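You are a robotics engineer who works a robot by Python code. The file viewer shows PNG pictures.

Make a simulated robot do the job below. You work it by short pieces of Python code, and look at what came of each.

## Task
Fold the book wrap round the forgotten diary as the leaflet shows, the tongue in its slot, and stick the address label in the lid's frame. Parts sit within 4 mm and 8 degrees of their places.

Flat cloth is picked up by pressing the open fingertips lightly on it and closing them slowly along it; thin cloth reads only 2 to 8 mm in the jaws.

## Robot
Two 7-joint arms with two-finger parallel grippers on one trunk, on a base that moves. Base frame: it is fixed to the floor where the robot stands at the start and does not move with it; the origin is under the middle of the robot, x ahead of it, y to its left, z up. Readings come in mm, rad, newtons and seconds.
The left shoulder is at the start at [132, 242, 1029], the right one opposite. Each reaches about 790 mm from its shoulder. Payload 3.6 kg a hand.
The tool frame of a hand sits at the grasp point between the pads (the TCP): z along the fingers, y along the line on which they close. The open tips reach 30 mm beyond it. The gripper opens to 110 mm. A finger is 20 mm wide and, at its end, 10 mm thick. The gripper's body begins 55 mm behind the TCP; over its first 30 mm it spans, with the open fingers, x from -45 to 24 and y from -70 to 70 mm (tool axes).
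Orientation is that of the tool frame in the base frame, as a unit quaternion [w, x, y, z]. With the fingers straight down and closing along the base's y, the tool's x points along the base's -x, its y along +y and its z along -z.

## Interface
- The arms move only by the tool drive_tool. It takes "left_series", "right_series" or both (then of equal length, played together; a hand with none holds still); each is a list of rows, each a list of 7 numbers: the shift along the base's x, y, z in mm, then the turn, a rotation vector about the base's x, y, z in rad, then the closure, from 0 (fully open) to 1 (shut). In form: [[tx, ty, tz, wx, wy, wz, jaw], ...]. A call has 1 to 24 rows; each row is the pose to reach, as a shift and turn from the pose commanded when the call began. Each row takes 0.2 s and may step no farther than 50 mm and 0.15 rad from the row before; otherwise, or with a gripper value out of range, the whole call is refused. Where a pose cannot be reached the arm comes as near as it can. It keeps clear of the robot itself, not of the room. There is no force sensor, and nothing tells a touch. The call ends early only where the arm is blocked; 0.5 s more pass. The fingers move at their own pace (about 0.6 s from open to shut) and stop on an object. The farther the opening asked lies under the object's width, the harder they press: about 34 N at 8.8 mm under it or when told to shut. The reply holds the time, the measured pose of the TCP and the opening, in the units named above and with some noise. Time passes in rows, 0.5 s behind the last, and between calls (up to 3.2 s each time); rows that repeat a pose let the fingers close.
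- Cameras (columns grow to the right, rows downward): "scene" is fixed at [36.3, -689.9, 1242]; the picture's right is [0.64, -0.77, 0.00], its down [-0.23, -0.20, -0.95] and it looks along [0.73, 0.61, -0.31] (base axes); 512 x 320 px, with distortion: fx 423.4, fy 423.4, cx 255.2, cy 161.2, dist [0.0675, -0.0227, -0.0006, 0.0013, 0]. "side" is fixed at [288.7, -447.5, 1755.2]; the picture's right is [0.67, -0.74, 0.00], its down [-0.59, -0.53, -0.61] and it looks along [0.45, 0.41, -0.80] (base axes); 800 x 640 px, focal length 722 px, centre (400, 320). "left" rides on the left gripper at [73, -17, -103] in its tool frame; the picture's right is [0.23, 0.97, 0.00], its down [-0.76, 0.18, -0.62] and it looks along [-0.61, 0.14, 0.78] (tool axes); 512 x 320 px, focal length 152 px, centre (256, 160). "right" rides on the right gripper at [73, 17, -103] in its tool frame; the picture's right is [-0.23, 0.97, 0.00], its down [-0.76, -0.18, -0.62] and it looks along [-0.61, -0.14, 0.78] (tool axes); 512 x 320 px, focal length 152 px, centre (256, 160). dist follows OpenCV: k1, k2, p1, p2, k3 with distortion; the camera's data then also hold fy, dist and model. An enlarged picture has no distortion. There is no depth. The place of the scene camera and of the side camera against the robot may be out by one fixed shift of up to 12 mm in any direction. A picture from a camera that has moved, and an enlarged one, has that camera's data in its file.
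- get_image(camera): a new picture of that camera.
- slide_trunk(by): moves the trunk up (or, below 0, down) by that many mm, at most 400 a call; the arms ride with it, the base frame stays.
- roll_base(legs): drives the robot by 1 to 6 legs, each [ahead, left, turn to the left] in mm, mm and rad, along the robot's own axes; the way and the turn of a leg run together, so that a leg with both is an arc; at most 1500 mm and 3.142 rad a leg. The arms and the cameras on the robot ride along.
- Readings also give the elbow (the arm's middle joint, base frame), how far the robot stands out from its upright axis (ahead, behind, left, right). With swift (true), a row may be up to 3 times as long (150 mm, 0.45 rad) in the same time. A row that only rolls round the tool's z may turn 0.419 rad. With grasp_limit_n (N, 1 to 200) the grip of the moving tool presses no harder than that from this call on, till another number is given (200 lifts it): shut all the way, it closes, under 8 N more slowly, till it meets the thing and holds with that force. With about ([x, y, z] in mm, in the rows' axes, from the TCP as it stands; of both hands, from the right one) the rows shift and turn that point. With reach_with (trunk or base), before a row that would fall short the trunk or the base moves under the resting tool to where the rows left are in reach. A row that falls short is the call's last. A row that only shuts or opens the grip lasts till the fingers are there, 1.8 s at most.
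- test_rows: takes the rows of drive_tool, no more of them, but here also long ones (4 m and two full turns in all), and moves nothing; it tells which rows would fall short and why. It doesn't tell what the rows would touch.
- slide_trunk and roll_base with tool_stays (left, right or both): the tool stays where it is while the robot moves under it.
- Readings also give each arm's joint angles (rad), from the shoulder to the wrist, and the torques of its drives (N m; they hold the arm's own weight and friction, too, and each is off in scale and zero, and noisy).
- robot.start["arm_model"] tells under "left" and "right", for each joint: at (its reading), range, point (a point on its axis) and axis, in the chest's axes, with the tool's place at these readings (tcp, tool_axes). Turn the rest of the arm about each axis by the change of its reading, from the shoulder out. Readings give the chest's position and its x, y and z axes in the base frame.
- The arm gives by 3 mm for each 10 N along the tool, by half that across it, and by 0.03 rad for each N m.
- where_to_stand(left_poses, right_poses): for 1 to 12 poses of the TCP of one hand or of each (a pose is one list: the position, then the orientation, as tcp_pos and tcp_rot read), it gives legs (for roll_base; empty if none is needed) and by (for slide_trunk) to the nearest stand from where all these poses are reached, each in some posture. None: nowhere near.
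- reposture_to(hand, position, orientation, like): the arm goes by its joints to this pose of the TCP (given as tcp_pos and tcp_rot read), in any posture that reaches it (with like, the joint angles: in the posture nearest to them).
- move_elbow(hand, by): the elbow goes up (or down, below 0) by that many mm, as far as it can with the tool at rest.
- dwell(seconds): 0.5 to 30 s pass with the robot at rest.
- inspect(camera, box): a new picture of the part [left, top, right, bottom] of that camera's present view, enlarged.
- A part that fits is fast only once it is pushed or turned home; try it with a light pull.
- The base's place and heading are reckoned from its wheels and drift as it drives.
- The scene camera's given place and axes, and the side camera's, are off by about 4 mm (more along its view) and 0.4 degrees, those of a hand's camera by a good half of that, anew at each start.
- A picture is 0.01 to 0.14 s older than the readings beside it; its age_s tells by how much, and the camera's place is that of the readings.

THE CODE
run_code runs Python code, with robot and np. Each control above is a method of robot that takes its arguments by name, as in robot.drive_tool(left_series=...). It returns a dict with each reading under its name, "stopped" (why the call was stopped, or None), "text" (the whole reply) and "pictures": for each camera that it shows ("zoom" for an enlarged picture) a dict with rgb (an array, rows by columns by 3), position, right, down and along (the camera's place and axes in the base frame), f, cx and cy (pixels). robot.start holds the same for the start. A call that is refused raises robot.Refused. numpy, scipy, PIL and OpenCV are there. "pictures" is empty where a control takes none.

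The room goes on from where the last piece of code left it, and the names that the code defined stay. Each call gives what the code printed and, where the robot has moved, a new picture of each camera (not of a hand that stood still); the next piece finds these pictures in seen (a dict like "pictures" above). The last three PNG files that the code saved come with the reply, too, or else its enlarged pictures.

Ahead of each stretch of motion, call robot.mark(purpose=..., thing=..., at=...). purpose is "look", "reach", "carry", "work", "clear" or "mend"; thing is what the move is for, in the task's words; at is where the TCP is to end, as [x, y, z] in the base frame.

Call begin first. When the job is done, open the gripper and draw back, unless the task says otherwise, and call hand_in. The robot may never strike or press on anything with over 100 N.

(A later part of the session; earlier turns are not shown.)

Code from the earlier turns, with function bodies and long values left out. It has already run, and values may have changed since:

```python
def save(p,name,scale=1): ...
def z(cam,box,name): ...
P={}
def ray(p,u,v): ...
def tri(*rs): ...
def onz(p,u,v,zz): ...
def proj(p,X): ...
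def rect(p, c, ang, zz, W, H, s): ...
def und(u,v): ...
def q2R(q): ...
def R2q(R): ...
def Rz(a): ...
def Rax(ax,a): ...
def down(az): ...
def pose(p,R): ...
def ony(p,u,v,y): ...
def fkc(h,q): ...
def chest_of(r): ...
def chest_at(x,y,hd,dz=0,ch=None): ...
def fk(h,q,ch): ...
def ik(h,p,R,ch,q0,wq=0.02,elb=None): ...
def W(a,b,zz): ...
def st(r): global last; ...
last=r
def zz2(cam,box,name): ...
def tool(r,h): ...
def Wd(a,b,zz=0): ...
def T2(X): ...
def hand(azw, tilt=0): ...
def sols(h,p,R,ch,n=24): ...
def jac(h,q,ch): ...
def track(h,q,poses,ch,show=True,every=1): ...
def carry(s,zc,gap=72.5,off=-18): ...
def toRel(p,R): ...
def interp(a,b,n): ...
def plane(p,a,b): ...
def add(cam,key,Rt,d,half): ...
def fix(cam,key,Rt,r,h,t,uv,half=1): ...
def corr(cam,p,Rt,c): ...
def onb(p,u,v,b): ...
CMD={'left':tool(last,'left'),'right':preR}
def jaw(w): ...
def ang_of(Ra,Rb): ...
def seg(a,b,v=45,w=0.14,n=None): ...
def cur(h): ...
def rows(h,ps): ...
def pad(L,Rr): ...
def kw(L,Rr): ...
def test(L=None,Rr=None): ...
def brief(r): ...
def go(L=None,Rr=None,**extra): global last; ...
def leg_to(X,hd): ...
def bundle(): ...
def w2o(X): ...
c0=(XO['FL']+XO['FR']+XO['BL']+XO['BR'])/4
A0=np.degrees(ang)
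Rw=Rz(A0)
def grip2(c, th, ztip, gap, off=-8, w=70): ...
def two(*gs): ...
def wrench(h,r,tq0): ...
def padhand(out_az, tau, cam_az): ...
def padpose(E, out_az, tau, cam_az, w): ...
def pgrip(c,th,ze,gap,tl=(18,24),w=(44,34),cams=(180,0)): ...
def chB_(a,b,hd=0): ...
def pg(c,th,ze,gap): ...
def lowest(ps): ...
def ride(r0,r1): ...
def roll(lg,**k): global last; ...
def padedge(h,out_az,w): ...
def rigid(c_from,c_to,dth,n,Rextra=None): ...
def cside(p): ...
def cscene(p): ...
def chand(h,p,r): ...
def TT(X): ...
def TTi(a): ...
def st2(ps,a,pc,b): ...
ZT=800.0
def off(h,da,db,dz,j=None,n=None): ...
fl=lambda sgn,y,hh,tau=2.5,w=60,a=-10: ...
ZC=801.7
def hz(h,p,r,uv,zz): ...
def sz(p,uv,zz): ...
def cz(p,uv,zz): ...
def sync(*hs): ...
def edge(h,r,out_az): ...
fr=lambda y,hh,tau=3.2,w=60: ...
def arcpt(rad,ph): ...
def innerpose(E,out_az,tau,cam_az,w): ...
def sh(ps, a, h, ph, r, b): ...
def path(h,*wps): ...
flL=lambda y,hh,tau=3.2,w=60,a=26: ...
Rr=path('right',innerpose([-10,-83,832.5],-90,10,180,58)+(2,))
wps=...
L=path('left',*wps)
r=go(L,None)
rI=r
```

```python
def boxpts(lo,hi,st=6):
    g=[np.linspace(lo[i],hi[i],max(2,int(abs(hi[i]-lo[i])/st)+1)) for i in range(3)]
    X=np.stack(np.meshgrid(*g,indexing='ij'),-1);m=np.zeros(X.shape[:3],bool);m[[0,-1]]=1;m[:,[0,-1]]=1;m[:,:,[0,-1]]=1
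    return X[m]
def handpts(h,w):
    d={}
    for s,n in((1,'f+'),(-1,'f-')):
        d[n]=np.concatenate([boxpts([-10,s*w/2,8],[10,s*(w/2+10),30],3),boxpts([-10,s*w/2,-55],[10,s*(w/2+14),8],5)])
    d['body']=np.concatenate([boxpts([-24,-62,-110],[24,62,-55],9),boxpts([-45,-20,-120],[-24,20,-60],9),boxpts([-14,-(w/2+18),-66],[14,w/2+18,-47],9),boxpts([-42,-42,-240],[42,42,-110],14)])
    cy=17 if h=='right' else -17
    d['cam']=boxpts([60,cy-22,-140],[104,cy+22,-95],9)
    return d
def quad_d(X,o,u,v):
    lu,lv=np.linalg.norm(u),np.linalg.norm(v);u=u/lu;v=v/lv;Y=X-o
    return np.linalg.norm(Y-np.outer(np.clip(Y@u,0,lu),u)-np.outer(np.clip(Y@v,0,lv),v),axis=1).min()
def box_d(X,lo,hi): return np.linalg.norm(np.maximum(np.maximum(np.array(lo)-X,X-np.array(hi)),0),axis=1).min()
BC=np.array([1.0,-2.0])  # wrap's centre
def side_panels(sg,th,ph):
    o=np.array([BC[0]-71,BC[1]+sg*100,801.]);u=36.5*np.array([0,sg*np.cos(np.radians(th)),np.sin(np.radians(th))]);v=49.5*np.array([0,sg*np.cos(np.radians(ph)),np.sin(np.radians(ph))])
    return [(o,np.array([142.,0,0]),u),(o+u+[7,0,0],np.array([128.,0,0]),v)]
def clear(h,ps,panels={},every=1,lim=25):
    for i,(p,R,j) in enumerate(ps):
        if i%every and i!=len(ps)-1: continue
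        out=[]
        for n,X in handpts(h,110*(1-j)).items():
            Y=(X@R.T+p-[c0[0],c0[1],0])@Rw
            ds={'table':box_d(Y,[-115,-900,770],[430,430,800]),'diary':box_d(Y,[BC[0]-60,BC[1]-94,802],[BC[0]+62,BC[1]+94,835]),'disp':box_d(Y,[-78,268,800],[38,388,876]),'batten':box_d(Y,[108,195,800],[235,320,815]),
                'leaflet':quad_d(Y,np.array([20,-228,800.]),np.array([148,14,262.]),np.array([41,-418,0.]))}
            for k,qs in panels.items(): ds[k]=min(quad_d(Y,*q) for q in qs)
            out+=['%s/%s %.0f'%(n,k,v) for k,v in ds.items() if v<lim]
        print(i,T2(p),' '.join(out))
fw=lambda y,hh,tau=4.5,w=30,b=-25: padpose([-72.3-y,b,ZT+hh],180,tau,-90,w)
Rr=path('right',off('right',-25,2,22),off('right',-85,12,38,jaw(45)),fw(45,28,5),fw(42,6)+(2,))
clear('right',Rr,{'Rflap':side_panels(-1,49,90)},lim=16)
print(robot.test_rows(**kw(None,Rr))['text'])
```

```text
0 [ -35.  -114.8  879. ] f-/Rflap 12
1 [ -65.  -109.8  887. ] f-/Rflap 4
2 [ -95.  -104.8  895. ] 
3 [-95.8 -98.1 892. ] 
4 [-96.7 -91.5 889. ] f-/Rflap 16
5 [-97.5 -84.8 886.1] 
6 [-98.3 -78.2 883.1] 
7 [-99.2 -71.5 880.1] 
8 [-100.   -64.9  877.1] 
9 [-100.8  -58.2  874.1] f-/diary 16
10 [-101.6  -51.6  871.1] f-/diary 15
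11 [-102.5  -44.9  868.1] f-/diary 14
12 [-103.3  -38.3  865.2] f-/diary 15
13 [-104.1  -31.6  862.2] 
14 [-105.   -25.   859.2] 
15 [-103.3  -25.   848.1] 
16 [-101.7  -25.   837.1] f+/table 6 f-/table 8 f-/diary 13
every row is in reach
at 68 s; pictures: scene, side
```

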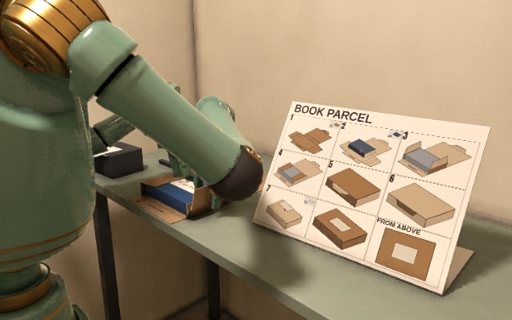

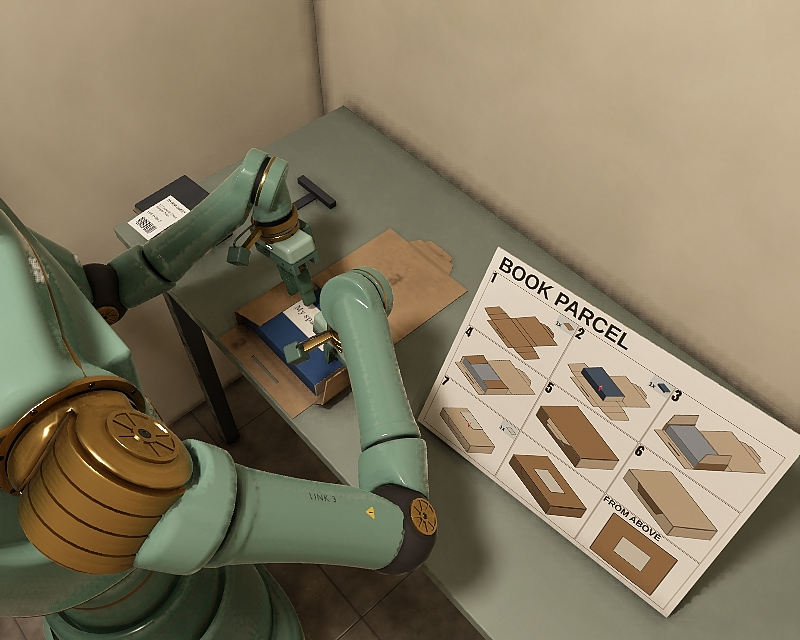

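```python
Rr=path('right',off('right',-25,-2,22),off('right',-85,2,38,jaw(52)),fw(45,28,5),fw(42,5)+(2,))
robot.mark(purpose='reach',thing='front wall of the book wrap',at=[float(v) for v in Rr[-1][0]])
L=path('left',off('left',0,0,1.5))
r=go(L,Rr);rJ=r;print(edge('right',r,180))
P['R31']=zz2('right',[180,60,360,180],'a.png')
P['c31']=zz2('scene',[130,165,210,225],'b.png')
```

```text
left tcp [ 25.6  51.7 874.2] dev [-0.4  0.6  1.3] rot dev 0.2 w 34.7 [ 0.46 -0.07 -0.25  1.7   2.38  2.58  2.47] elb [-233.3  171.1  951.4]
right tcp [-104.5  -23.4  837.2] dev [-2.8  1.6  1.1] rot dev 0.6 w 30.4 [ 0.79  0.18 -1.38  1.84  1.4  -2.18  0.66] elb [-159.5 -310.1  992.4]
[-117.2  -23.4  806.1]
at 72 s; pictures: scene, right, side, a.png, b.png
```

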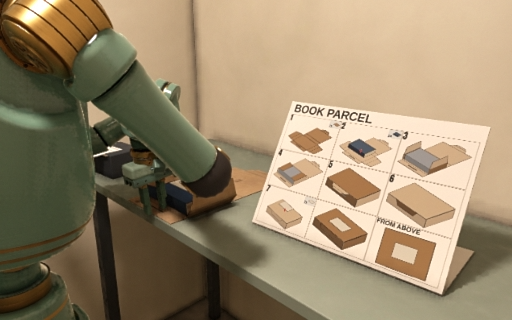

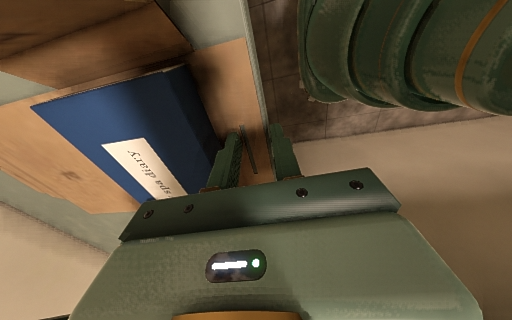

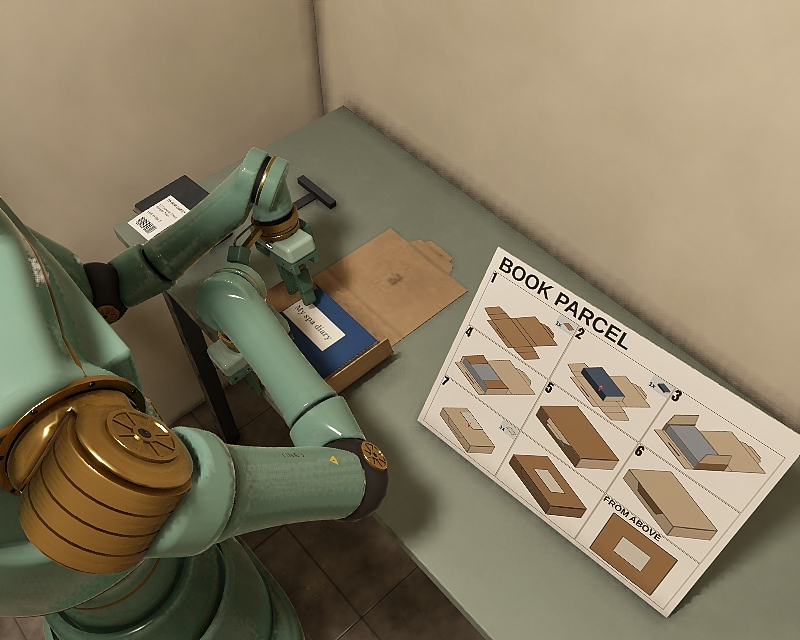

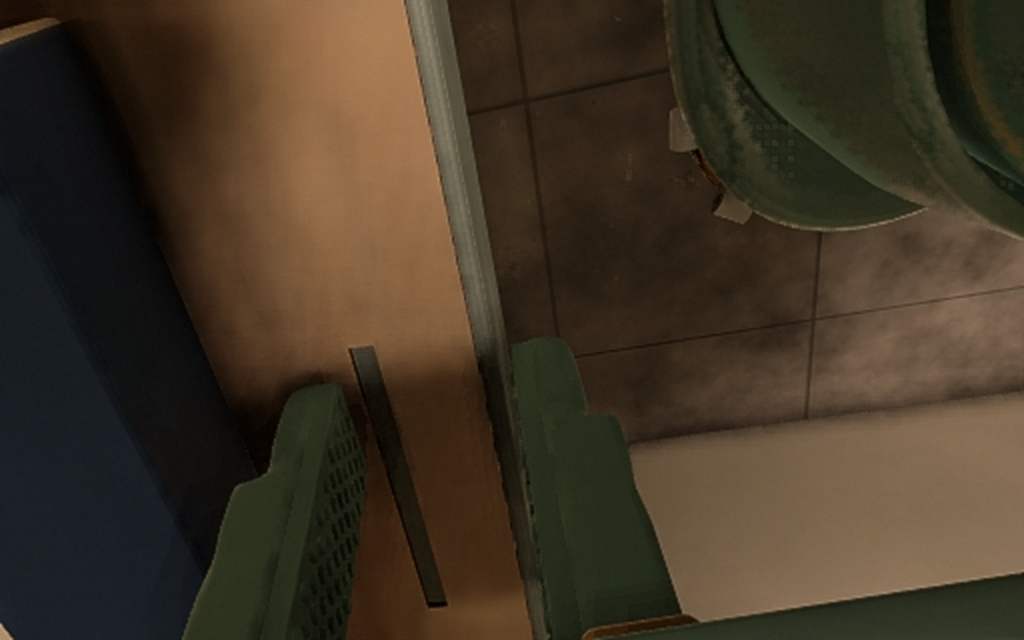

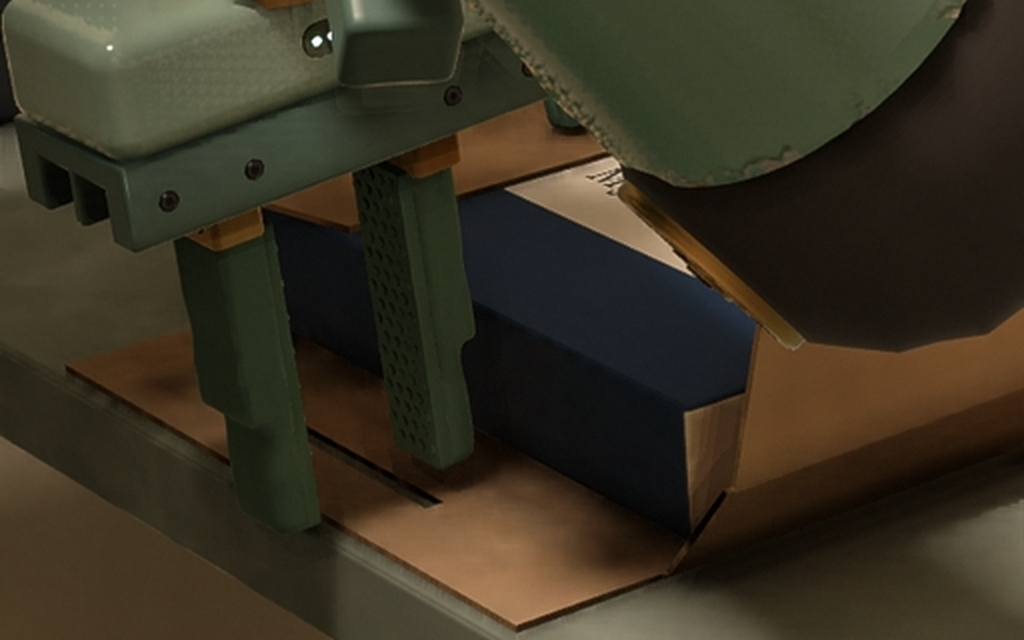

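```python
for uv in[(407,0),(478,360),(529,620),(373,347),(350,349)]: print(hz('right',P['R31'],rJ,uv,ZC))
print('table',hz('right',P['R31'],rJ,(505,340),799))
eA=hz('right',P['R31'],rJ,(478,360),ZC)[0]
sync('right')
aC=eA+38.0
fw=lambda y,hh,tau=4.5,w=30,b=-24: padpose([aC-y,b,ZT+hh],180,tau,-90,w)
r=go(None,path('right',fw(40.3,1.2)+(1,),fw(39.2,-0.7)+(1,),fw(35.5,-0.7)+(2,)));print(edge('right',r,180))
P['R32']=zz2('right',[220,100,320,162],'a.png')
robot.mark(purpose='work',thing='front wall of the book wrap',at=[float(v) for v in fw(30,12,18)[0]])
r=go(None,path('right',fw(34.6,2.5)+(1,),fw(33.4,5.5,6)+(1,),fw(31.8,8.5,12)+(1,),fw(29.8,11.5,19)+(1,)));print(edge('right',r,180))
P['c33']=zz2('scene',[130,165,210,225],'b.png')
P['R33']=zz2('right',[180,60,360,180],'c.png')
```

```text
[-111.4  -87.   801.7]
[-110.9  -29.2  801.7]
[-110.2   40.6  801.7]
[-92.  -35.3 801.7]
[-87.6 -35.6 801.7]
table [-116.2  -31.   799. ]
left tcp [ 25.2  51.2 874.3] dev [-0.8  0.2  1.4] rot dev 0.3 w 34.6 [ 0.45 -0.07 -0.25  1.7   2.38  2.58  2.47] elb [-233.3  171.1  951.4]
right tcp [-97.9 -26.4 830.8] dev [-2.2 -2.4  0.4] rot dev 0.6 w 31.2 [ 0.79  0.18 -1.37  1.8   1.39 -2.15  0.61] elb [-161.6 -310.3  994.6]
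[-111.3  -26.5  799.8]
left tcp [ 26.1  51.6 874.1] dev [0.1 0.6 1.2] rot dev 0.3 w 34.6 [ 0.46 -0.07 -0.25  1.7   2.38  2.58  2.47] elb [-233.3  171.1  951.4]
right tcp [-97.2 -24.8 842.2] dev [ 1.1 -0.8 -2.5] rot dev 0.2 w 30.3 [ 0.78  0.19 -1.47  1.93  1.14 -2.2   0.75] elb [-168.8 -313.6  989.5]
[-101.6  -24.8  808.9]
at 74 s; pictures: scene, right, side, a.png, b.png, c.png
```

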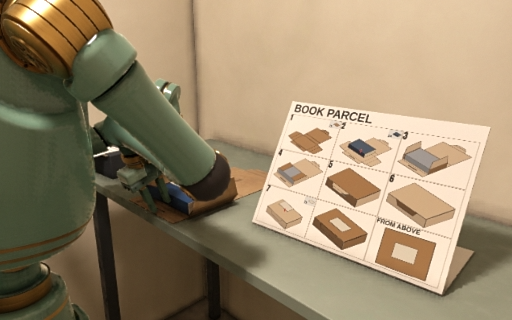

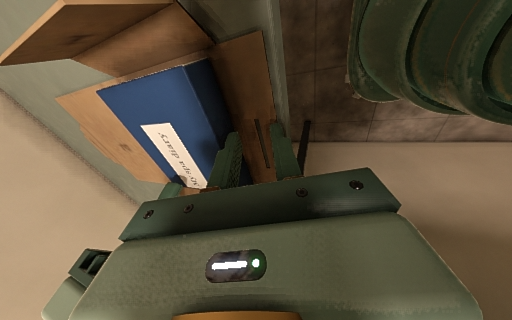

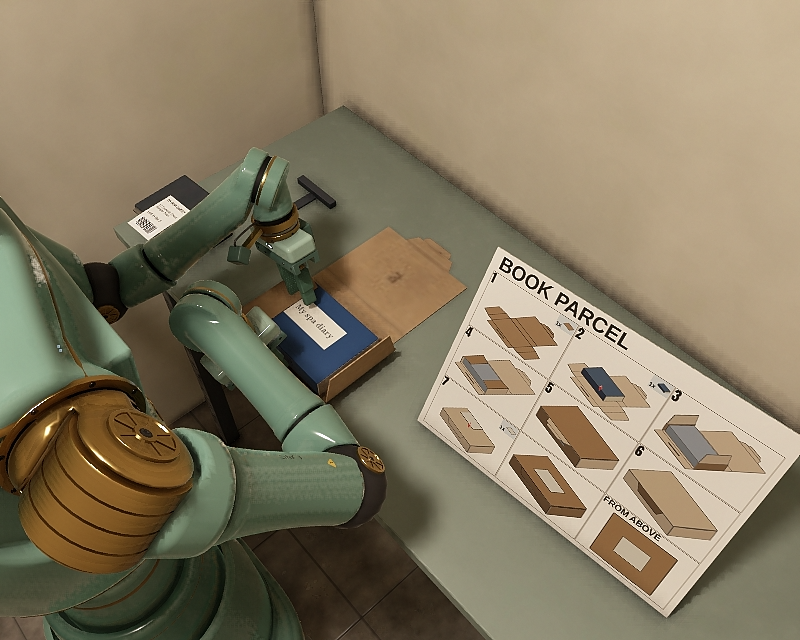

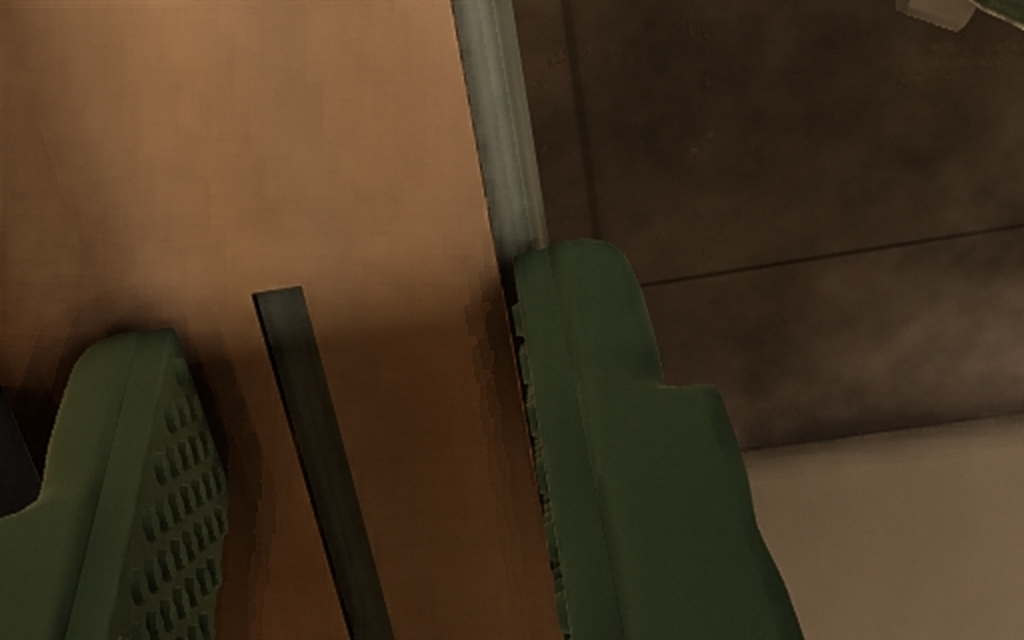

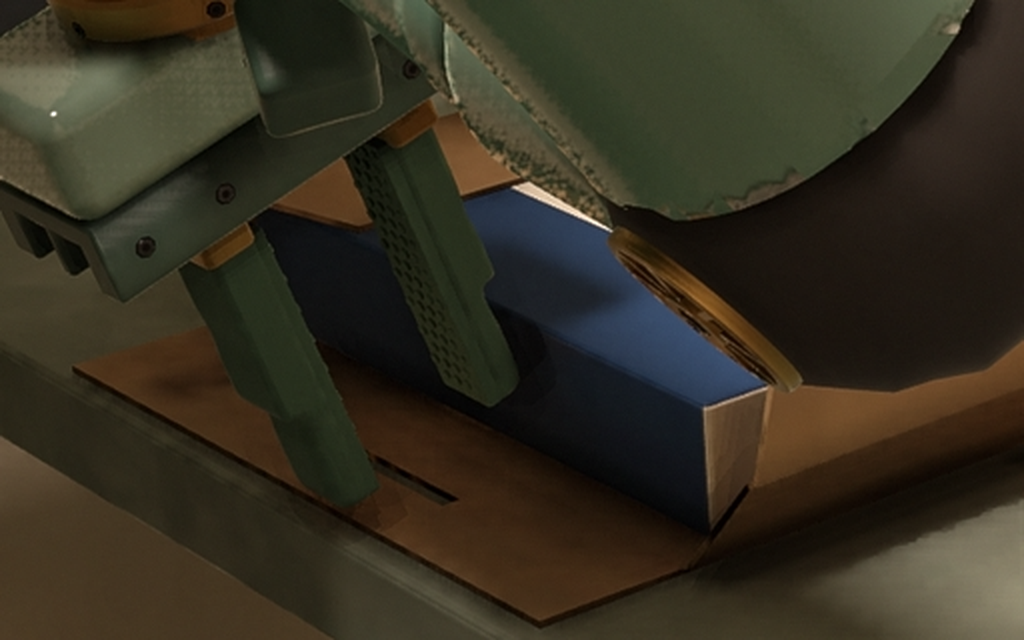

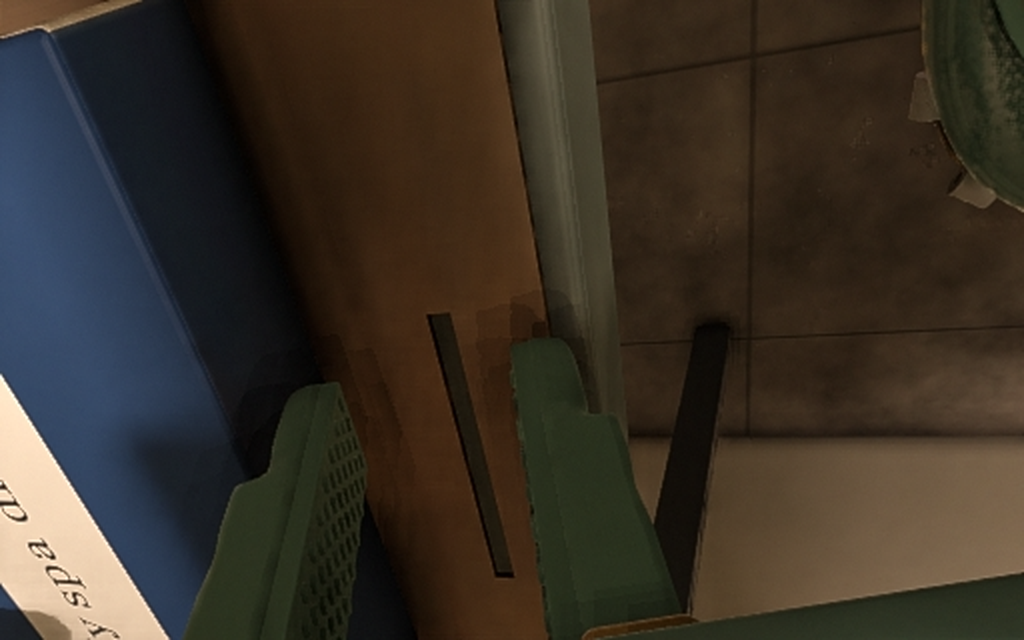

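```python
rK=last
for uv in[(494,0),(548,335),(428,315),(448,314),(512,577),(496,577)]: print(hz('right',P['R33'],rK,uv,ZC))
for n,uv in[('fL',(73,368)),('fR',(541,623)),('FR',(690,567))]: print(n,cz(P['c33'],uv,ZC))
```

```text
[-107.3  -84.3  801.7]
[-107.7  -31.3  801.7]
[-85.  -36.8 801.7]
[-89.1 -36.8 801.7]
[-89.9  31.2 801.7]
[-85.8  31.6 801.7]
fL [-107.8   95.6  801.7]
fR [-104.3 -102.7  801.7]
FR [ -65.1 -102.5  801.7]
at 74 s; pictures: none, as the robot has not moved
```

```python
ip=lambda a,zz,b=-2,tau=19,w=38: innerpose([a,b,zz],180,tau,-90,w)
robot.mark(purpose='mend',thing='book wrap',at=[float(v) for v in ip(-107,797.5)[0]])
Rr=path('right',ip(-87,815,-10)+(2,),ip(-87,803)+(1,),ip(-87,797.5)+(1,),ip(-108,797.5)+(5,))
r=go(None,Rr);rL=r
P['c34']=zz2('scene',[115,150,235,225],'b.png')
P['R34']=zz2('right',[130,20,370,180],'c.png')
```

```text
left tcp [ 25.1  51.9 874.1] dev [-0.9  0.9  1.2] rot dev 0.1 w 34.4 [ 0.46 -0.07 -0.26  1.7   2.38  2.59  2.47] elb [-233.3  171.1  951.4]
right tcp [-129.4   -1.5  820.9] dev [6.3 0.5 1.2] rot dev 1.2 w 39.5 [ 0.71  0.12 -1.55  1.88  1.03 -2.2   0.81] elb [-182.5 -285.3  974.9]
at 77 s; pictures: scene, right, side, b.png, c.png
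```

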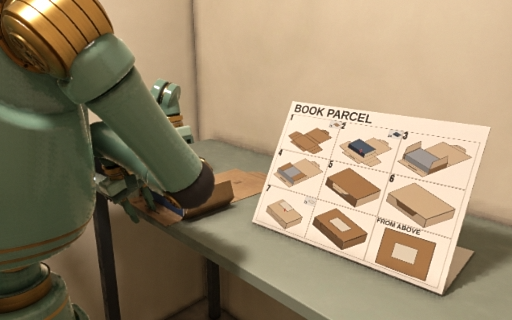

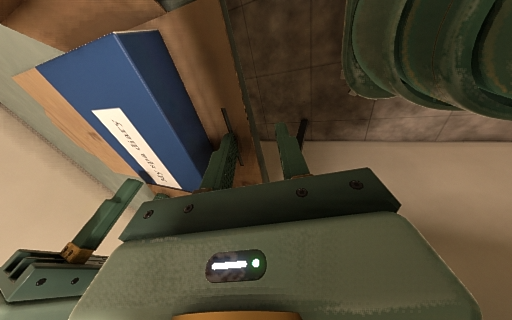

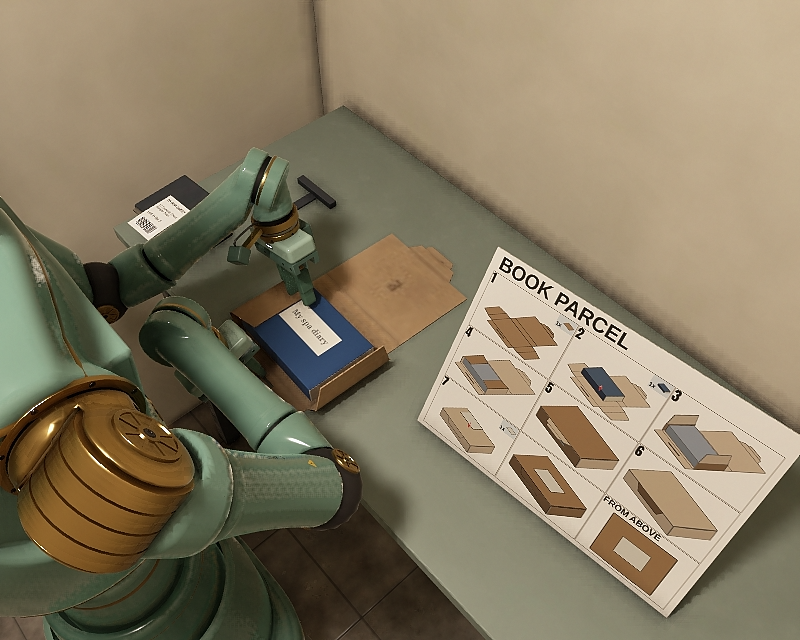

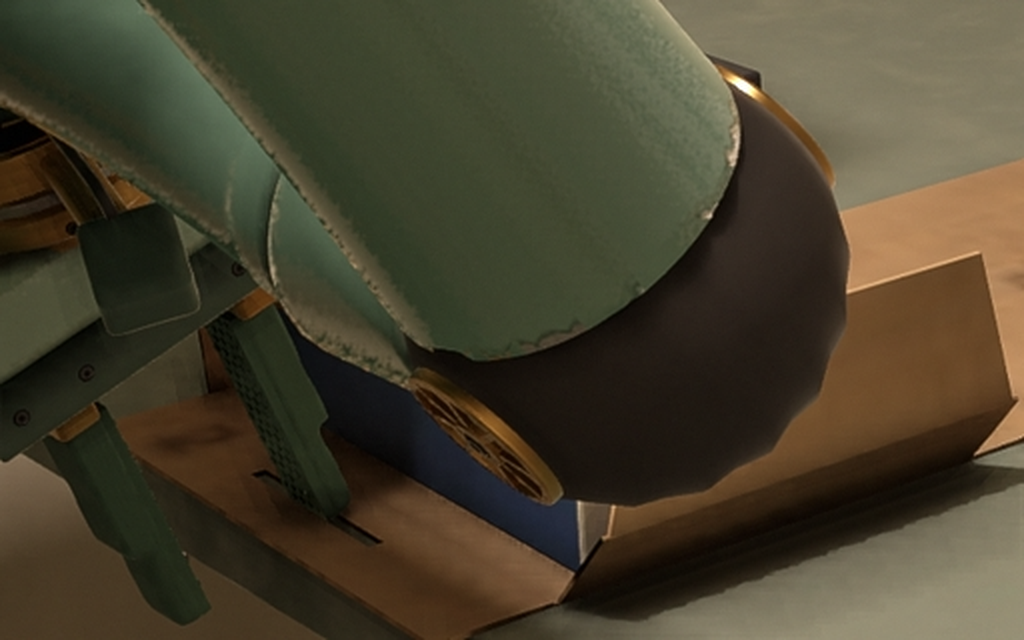

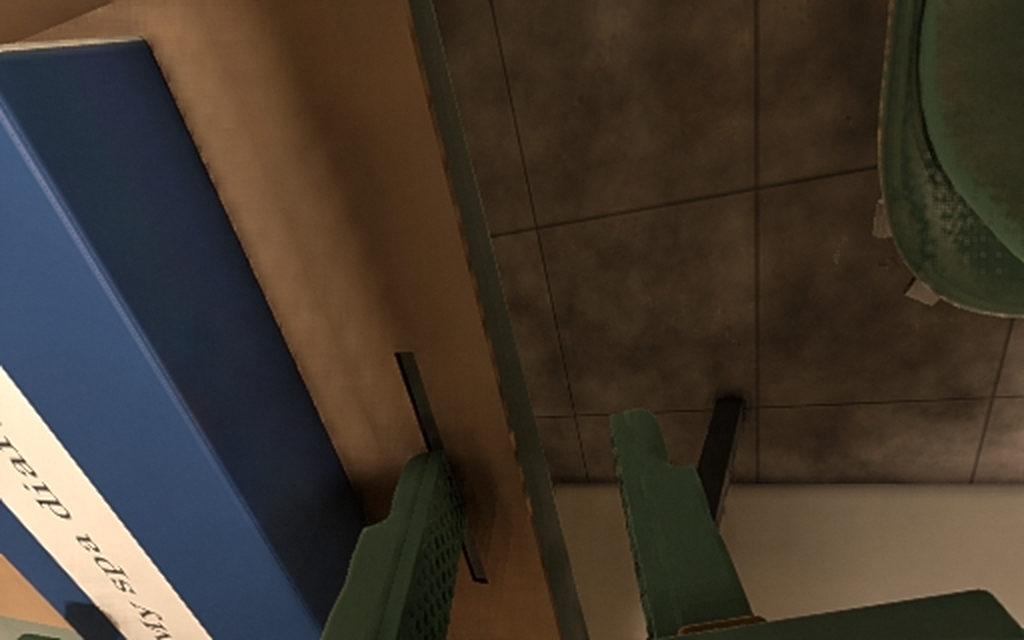

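```python
for uv in[(408,0),(470,290),(556,636),(395,353),(411,353),(488,582),(474,582)]: print(hz('right',P['R34'],rL,uv,ZC))
print('diary',hz('right',P['R34'],rL,(148,40),ZC),hz('right',P['R34'],rL,(355,490),ZC))
p,R=tool(rL,'right');print(T2(p+R@[0,-19.7,30]),T2(p+R@[0,19.7,30]))
P['s34']=zz2('side',[220,220,480,430],'a.png')
P['L34']=zz2('left',[110,0,410,190],'b.png')
```

```text
[-124.4  -89.1  801.7]
[-121.1  -47.3  801.7]
[-117.4   51.1  801.7]
[-98.7 -36.7 801.7]
[-102.8  -36.3  801.7]
[-100.9   31.   801.7]
[-96.2  31.4 801.7]
diary [-72.1 -96.3 801.7] [-69.2  -0.4 801.7]
[-100.6   -1.6  799.6] [-137.5   -1.5  785.9]
at 77 s; pictures: a.png, b.png
```

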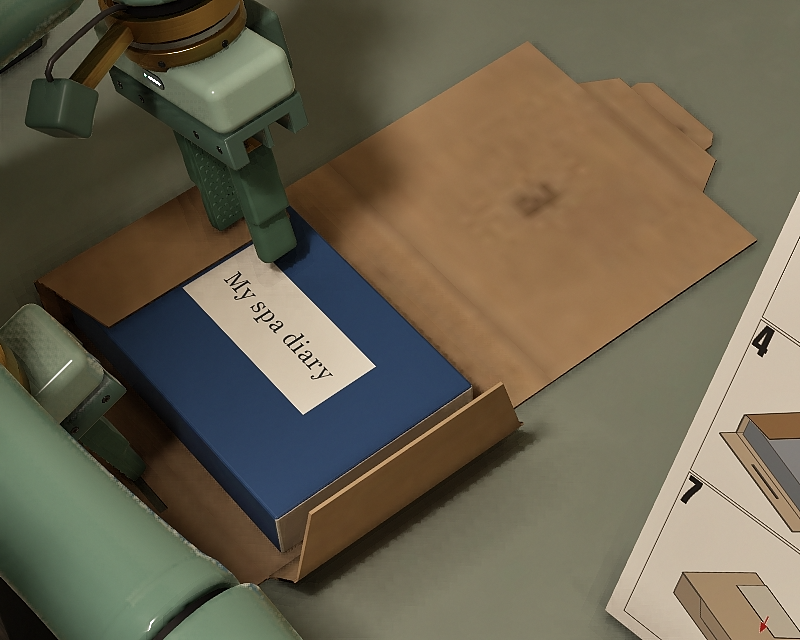

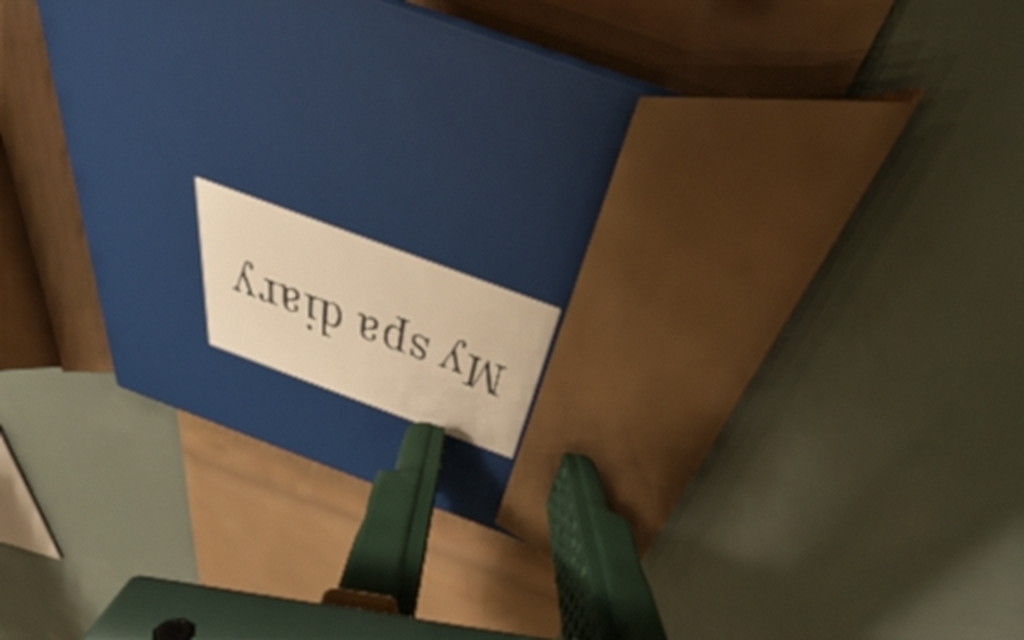

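```python
lL=sz(P['s34'],(529,42),ZC);lR=sz(P['s34'],(757,241),ZC);fR_=sz(P['s34'],(275,577),ZC);print(lL,lR,fR_)
sl=(hz('right',P['R34'],rL,(395,353),ZC)+hz('right',P['R34'],rL,(474,582),ZC))/2
d=(lL+lR)/2-sl;BY=np.degrees(np.arctan2(d[1],d[0]));BC=(sl+Rz(BY)@[87.6,0,0])[:2];print(BC,BY,np.linalg.norm(d))
def B(a,b,zz): return np.array([BC[0],BC[1],0])+Rz(BY)@np.array([a,b,zz],float)
def TB(X): return Rz(-BY)@(np.array(X)-[BC[0],BC[1],0])
print(TB(fR_))
fw=lambda y,hh,tau=30,w=32,b=-30: padpose(B(-72.3-y,b,ZT+hh),180+BY,tau,-90+BY,w)
print(B(-110.3,-30,0))
Rr=path('right',off('right',5,0,6),fw(46,-4,26,36)+(2,),fw(37,-4.5,30)+(2,),fw(35.3,-1,30)+(1,),fw(34,4,30)+(1,),fw(31.5,10,30)+(1,),fw(27.5,17,31)+(1,),fw(21,23,33)+(1,),fw(13,27.5,33)+(1,),fw(4,29.5,30)+(1,),fw(-4.5,29.5,27)+(1,))
clear('right',Rr,{},lim=10)
print(robot.test_rows(**kw(None,Rr))['text'])
```

```text
[256.6  83.5 801.7] [ 248.5 -114.7  801.7] [ -81.3 -104.5  801.7]
[-9.9 -5.9] -2.121295851317207 350.2499625383901
[ -67.7 -101.2  801.7]
[-121.3  -31.8    0. ]
0 [-130.7   -2.   825.7] f-/table 4
1 [-128.5  -16.8  828.3] f-/table 8
2 [-126.2  -31.6  830.9] 
3 [-123.8  -31.7  830.2] f+/table 9
4 [-121.4  -31.8  829.5] f+/table 5
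5 [-119.7  -31.8  833. ] f+/table 3
6 [-118.4  -31.9  838. ] f+/table 4
7 [-115.9  -32.   844. ] f+/table 8 f-/diary 8
8 [-112.5  -32.1  851. ] f-/diary 6
9 [-107.2  -32.3  856.9] f-/diary 8
10 [-99.2 -32.6 861.4] f-/diary 10
11 [-88.4 -33.  863.5] 
12 [-78.2 -33.4 863.5] f+/diary 8 f-/diary 9
right hand would fall short: row 6, 7, 8, 9, 10 (row 6: the arm would meet the robot's body; short by 5.0 mm and 0.035 rad; another posture of the arm reaches the last pose; with reach_with the robot looks for a place from which the rows are in reach)
at 77 s; pictures: scene, side
```

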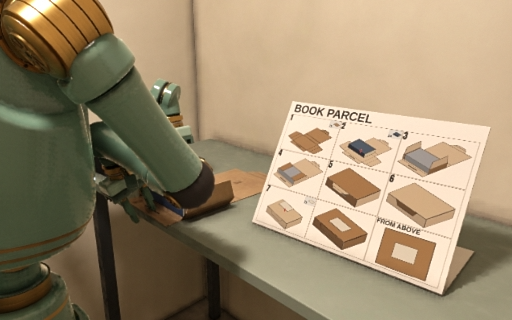

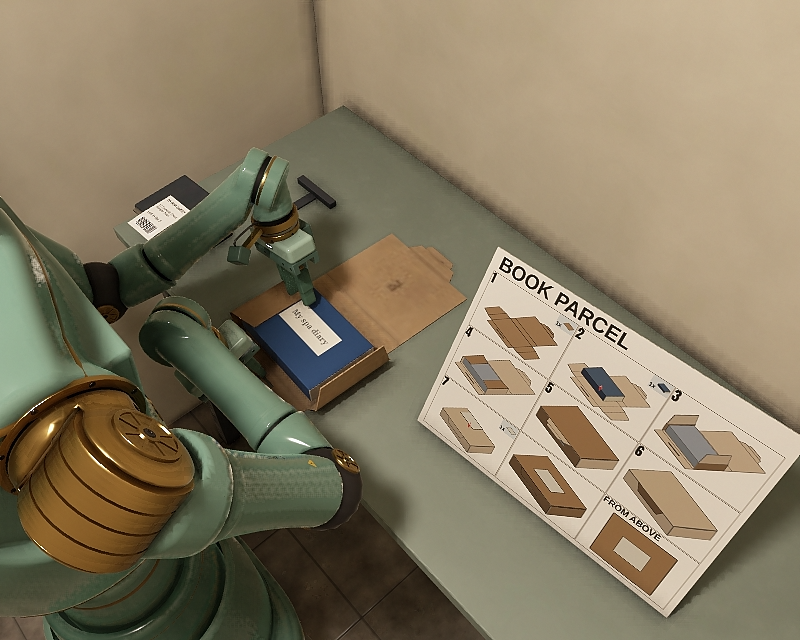

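```python
fw=lambda y,hh,tau=22,w=26,b=-30: padpose(B(-72.3-y,b,ZT+hh),180+BY,tau,-90+BY,w)
R1=path('right',off('right',5,0,6),fw(45,-3,20,32)+(2,),fw(38,-4,21,28)+(2,),fw(36.2,0,22)+(1,),fw(35.2,5,22)+(1,),fw(33,11,23)+(1,))
R2=path('right',off('right',5,0,6),fw(45,-3,20,32)+(2,),fw(38,-4,21,28)+(2,),fw(36.2,0,22)+(1,),fw(35.2,5,22)+(1,),fw(33,11,23)+(1,),fw(28.5,19,25)+(1,),fw(22,26,26)+(1,),fw(13.5,31,26)+(1,),fw(4,33,25)+(1,),fw(-4,32,24)+(1,))
clear('right',R2,{},lim=10)
t=robot.test_rows(**kw(None,R2))['text'];print(t)
if 'every row' in t:
    robot.mark(purpose='work',thing='front wall of the book wrap',at=[float(v) for v in R2[-1][0]])
    r=go(None,R1);print(TB(edge('right',r,180)))
    P['c35']=zz2('scene',[115,165,215,228],'b.png')
    P['R35']=zz2('right',[180,60,360,180],'c.png')
```

```text
0 [-130.7   -2.   825.7] f-/table 4
1 [-127.1  -16.8  828.2] f-/table 6
2 [-123.5  -31.7  830.7] f-/table 8
3 [-121.2  -31.8  829.8] f+/table 9 f-/table 7
4 [-118.9  -31.8  829. ] f+/table 6 f-/table 6
5 [-118.6  -31.9  832.7] f+/table 4 f-/table 10
6 [-117.6  -31.9  837.7] f+/table 6
7 [-116.   -32.   843.7] 
8 [-112.7  -32.1  851.7] f-/diary 9
9 [-106.7  -32.3  858.7] f-/diary 7
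10 [-98.2 -32.6 863.7] f-/diary 8
11 [-88.2 -33.  865.7] f-/diary 9
12 [-79.6 -33.3 864.7] f+/diary 9 f-/diary 8
every row is in reach
left tcp [ 26.8  52.9 874.6] dev [0.8 1.9 1.7] rot dev 0.2 w 34.4 [ 0.45 -0.07 -0.25  1.7   2.38  2.58  2.47] elb [-233.3  171.1  951.4]
right tcp [-115.   -33.3  842.6] dev [ 1.  -1.4 -1.1] rot dev 0.3 w 25.8 [ 0.72  0.21 -1.5   2.    1.06 -2.29  0.85] elb [-182.8 -314.1  979.9]
[-104.2  -31.5  809.9]
at 79 s; pictures: scene, right, side, b.png, c.png
```

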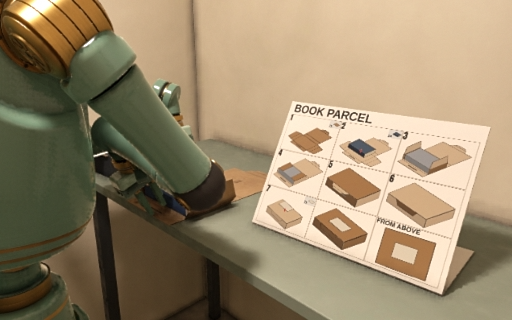

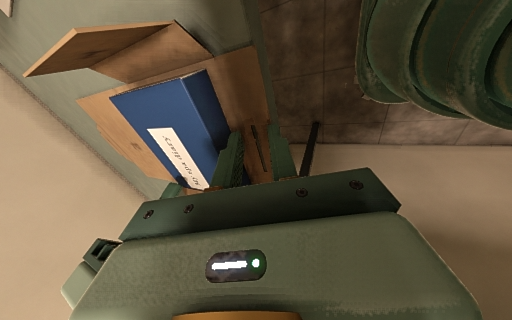

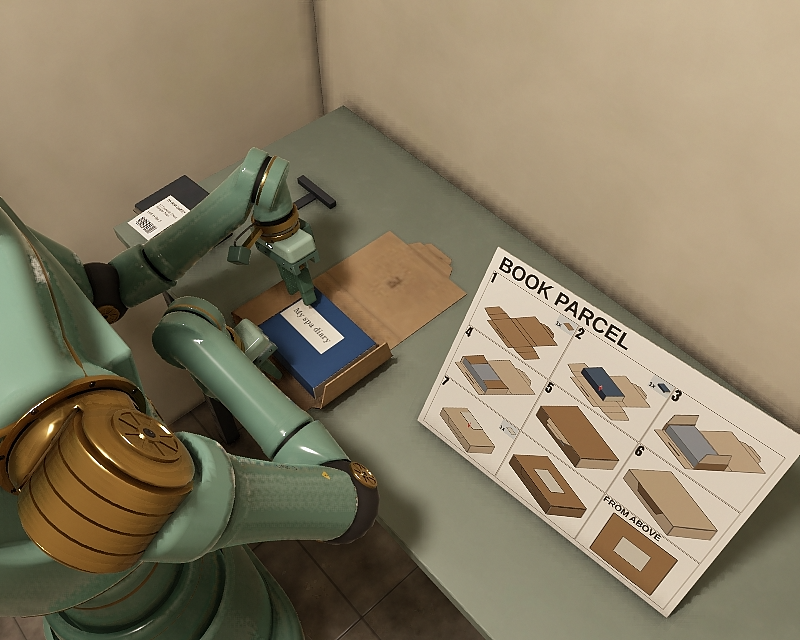

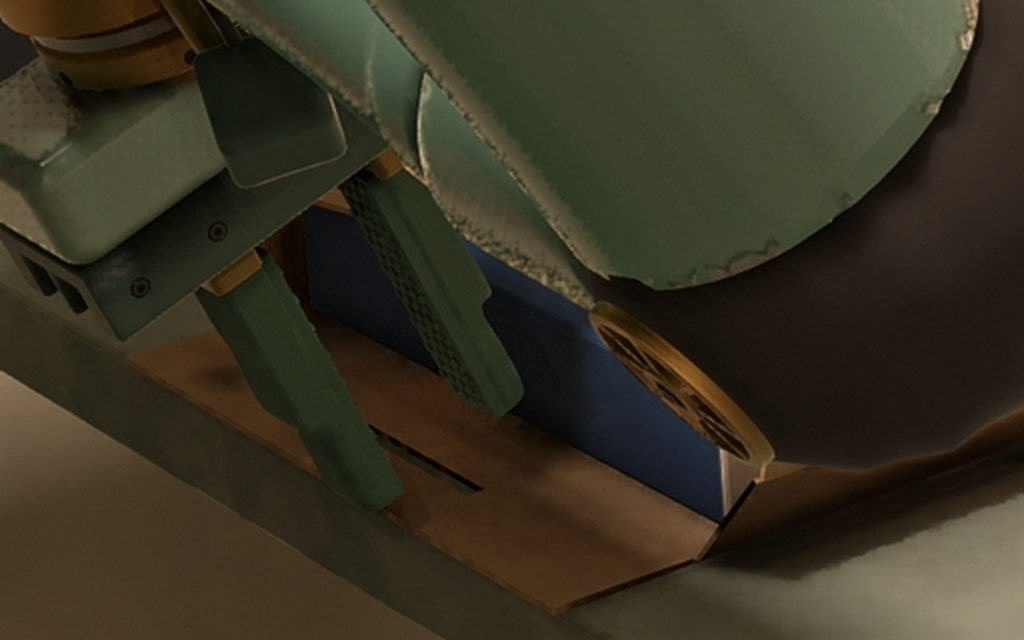

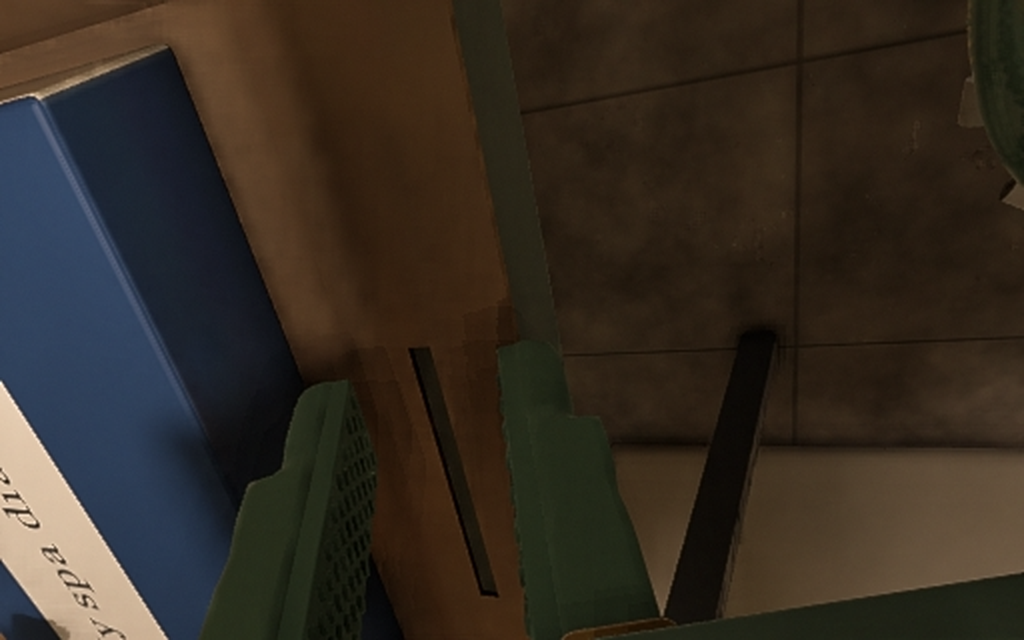

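```python
robot.mark(purpose='mend',thing='front wall of the book wrap',at=[float(v) for v in CMD['right'][0]])
lg=leg_to(W(-500,-50,0),A0-12);print(lg)
r=roll(lg,tool_stays='both');rM=r
P['R36']=zz2('right',[60,0,330,190],'a.png')
P['s36']=zz2('side',[220,220,480,430],'b.png')
P['L36']=zz2('left',[110,0,410,190],'c.png')
```

```text
[-75.4241489057795, -13.962182923654836, -0.21182697984619084]
None [211.9, 116.4, -0.304] [-498.2  -49.3    0. ] -11.78073020653164
left tcp [ 27.2  52.4 874.5] dev [1.2 1.4 1.6] rot dev 0.2 w 34.6 [ 0.52  0.04 -0.01  1.6   2.45  2.53  2.46] elb [-239.5  157.9  957.8]
right tcp [-113.6  -33.7  842.5] dev [ 2.4 -1.8 -1.2] rot dev 0.3 w 25.8 [ 0.88 -0.02 -1.5   1.61  1.01 -1.94  0.43] elb [-268.  -307.1 1011.6]
at 81 s; pictures: scene, side, a.png, b.png, c.png
```

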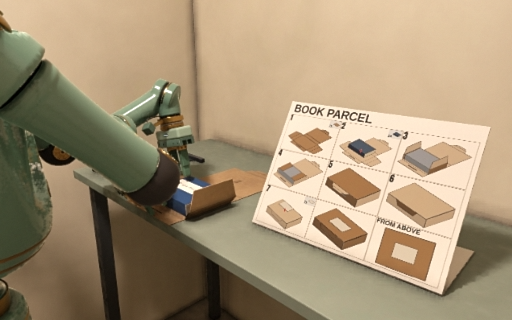

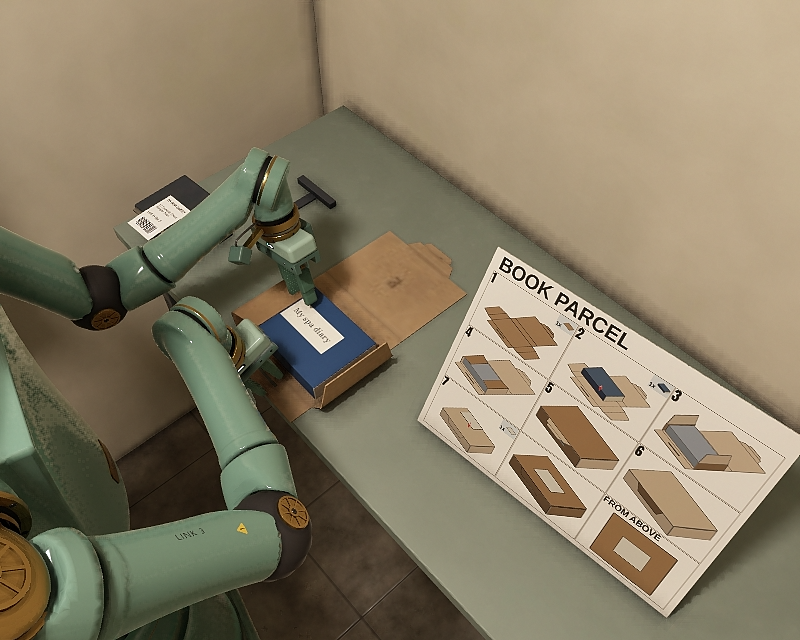

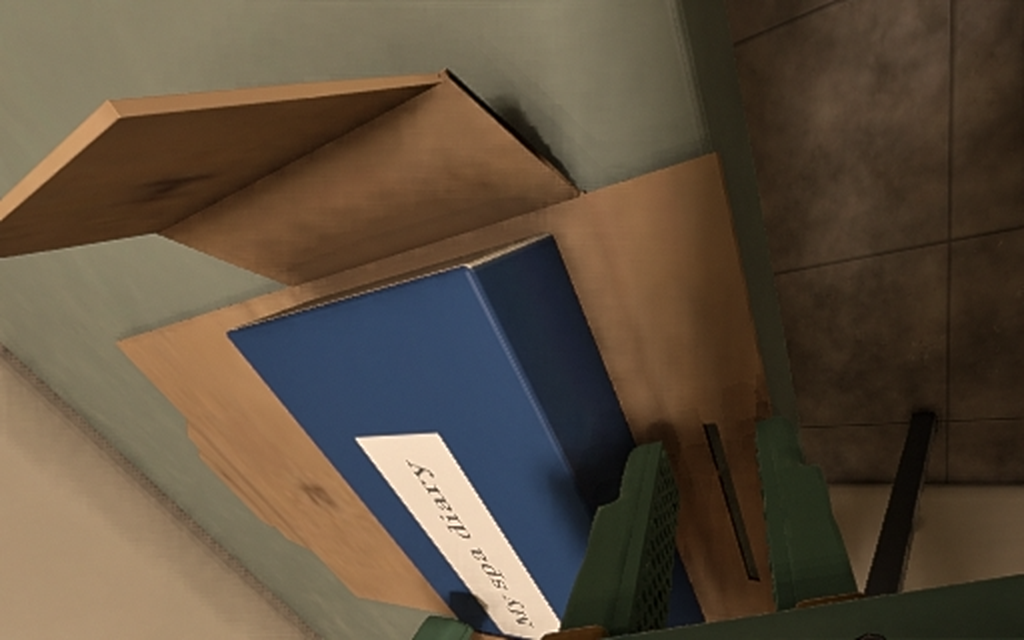

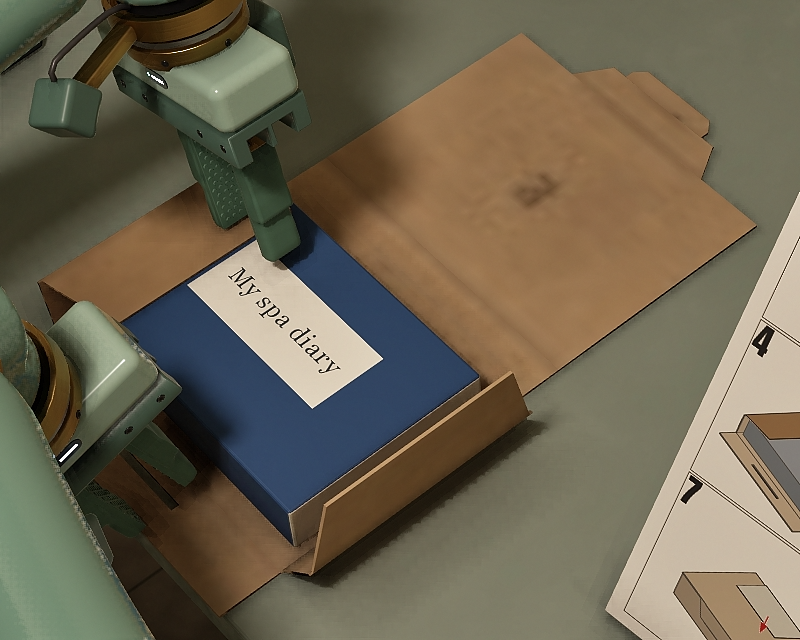

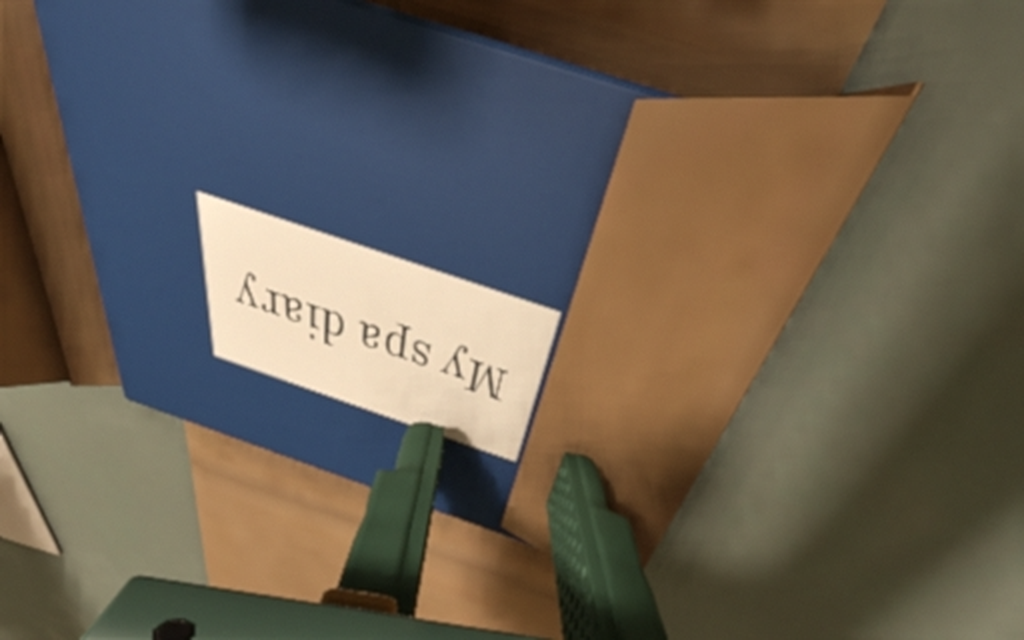

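```python
for n,uv,zz in[('fR',(718,153),ZC),('FR',(584,193),ZC),('slotR',(703,425),ZC),('slotR2',(717,424),ZC),('slotL',(748,579),ZC),('dFRt',(469,267),835),('dBRt',(228,332),835),('tFR',(439,433),835.5),('tBR',(355,437),835.5)]: print('R',n,hz('right',P['R36'],rM,uv,zz))
for n,uv,zz in[('tFR',(196,190),835.5),('tBR',(214,356),835.5),('dBRt',(127,400),835)]: print('L',n,hz('left',P['L36'],rM,uv,zz))
for n,uv,zz in[('fR',(222,615),ZC),('FR',(289,571),ZC),('slotR',(179,505),ZC),('lidL',(523,33),ZC),('lidR',(756,227),ZC),('dFRt',(290,514),835),('dBRt',(480,378),835),('tFR',(313,408),835.5),('tBR',(383,359),835.5)]: print('S',n,sz(P['s36'],uv,zz))
```

```text
R fR [-116.3 -103.6  801.7]
R FR [ -78.1 -104.3  801.7]
R slotR [-92.  -37.6 801.7]
R slotR2 [-97.1 -37.7 801.7]
R slotL [-91.3  30.7 801.7]
R dFRt [-64.3 -98.  835. ]
R dBRt [ 57.5 -98.7 835. ]
R tFR [-17.3 -57.2 835.5]
R tBR [ 29.5 -57.6 835.5]
L tFR [-16.9 -58.1 835.5]
L tBR [ 30.  -58.2 835.5]
L dBRt [ 59.6 -97.7 835. ]
S fR [-113.7 -103.9  801.7]
S FR [ -74.  -106.4  801.7]
S slotR [-91.5 -38.7 801.7]
S lidL [258.9  91.5 801.7]
S lidR [ 255.3 -107.3  801.7]
S dFRt [-63.7 -99.  835. ]
S dBRt [  58.5 -100.   835. ]
S tFR [-16.4 -57.6 835.5]
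S tBR [ 29.2 -57.8 835.5]
at 81 s; pictures: none, as the robot has not moved
```

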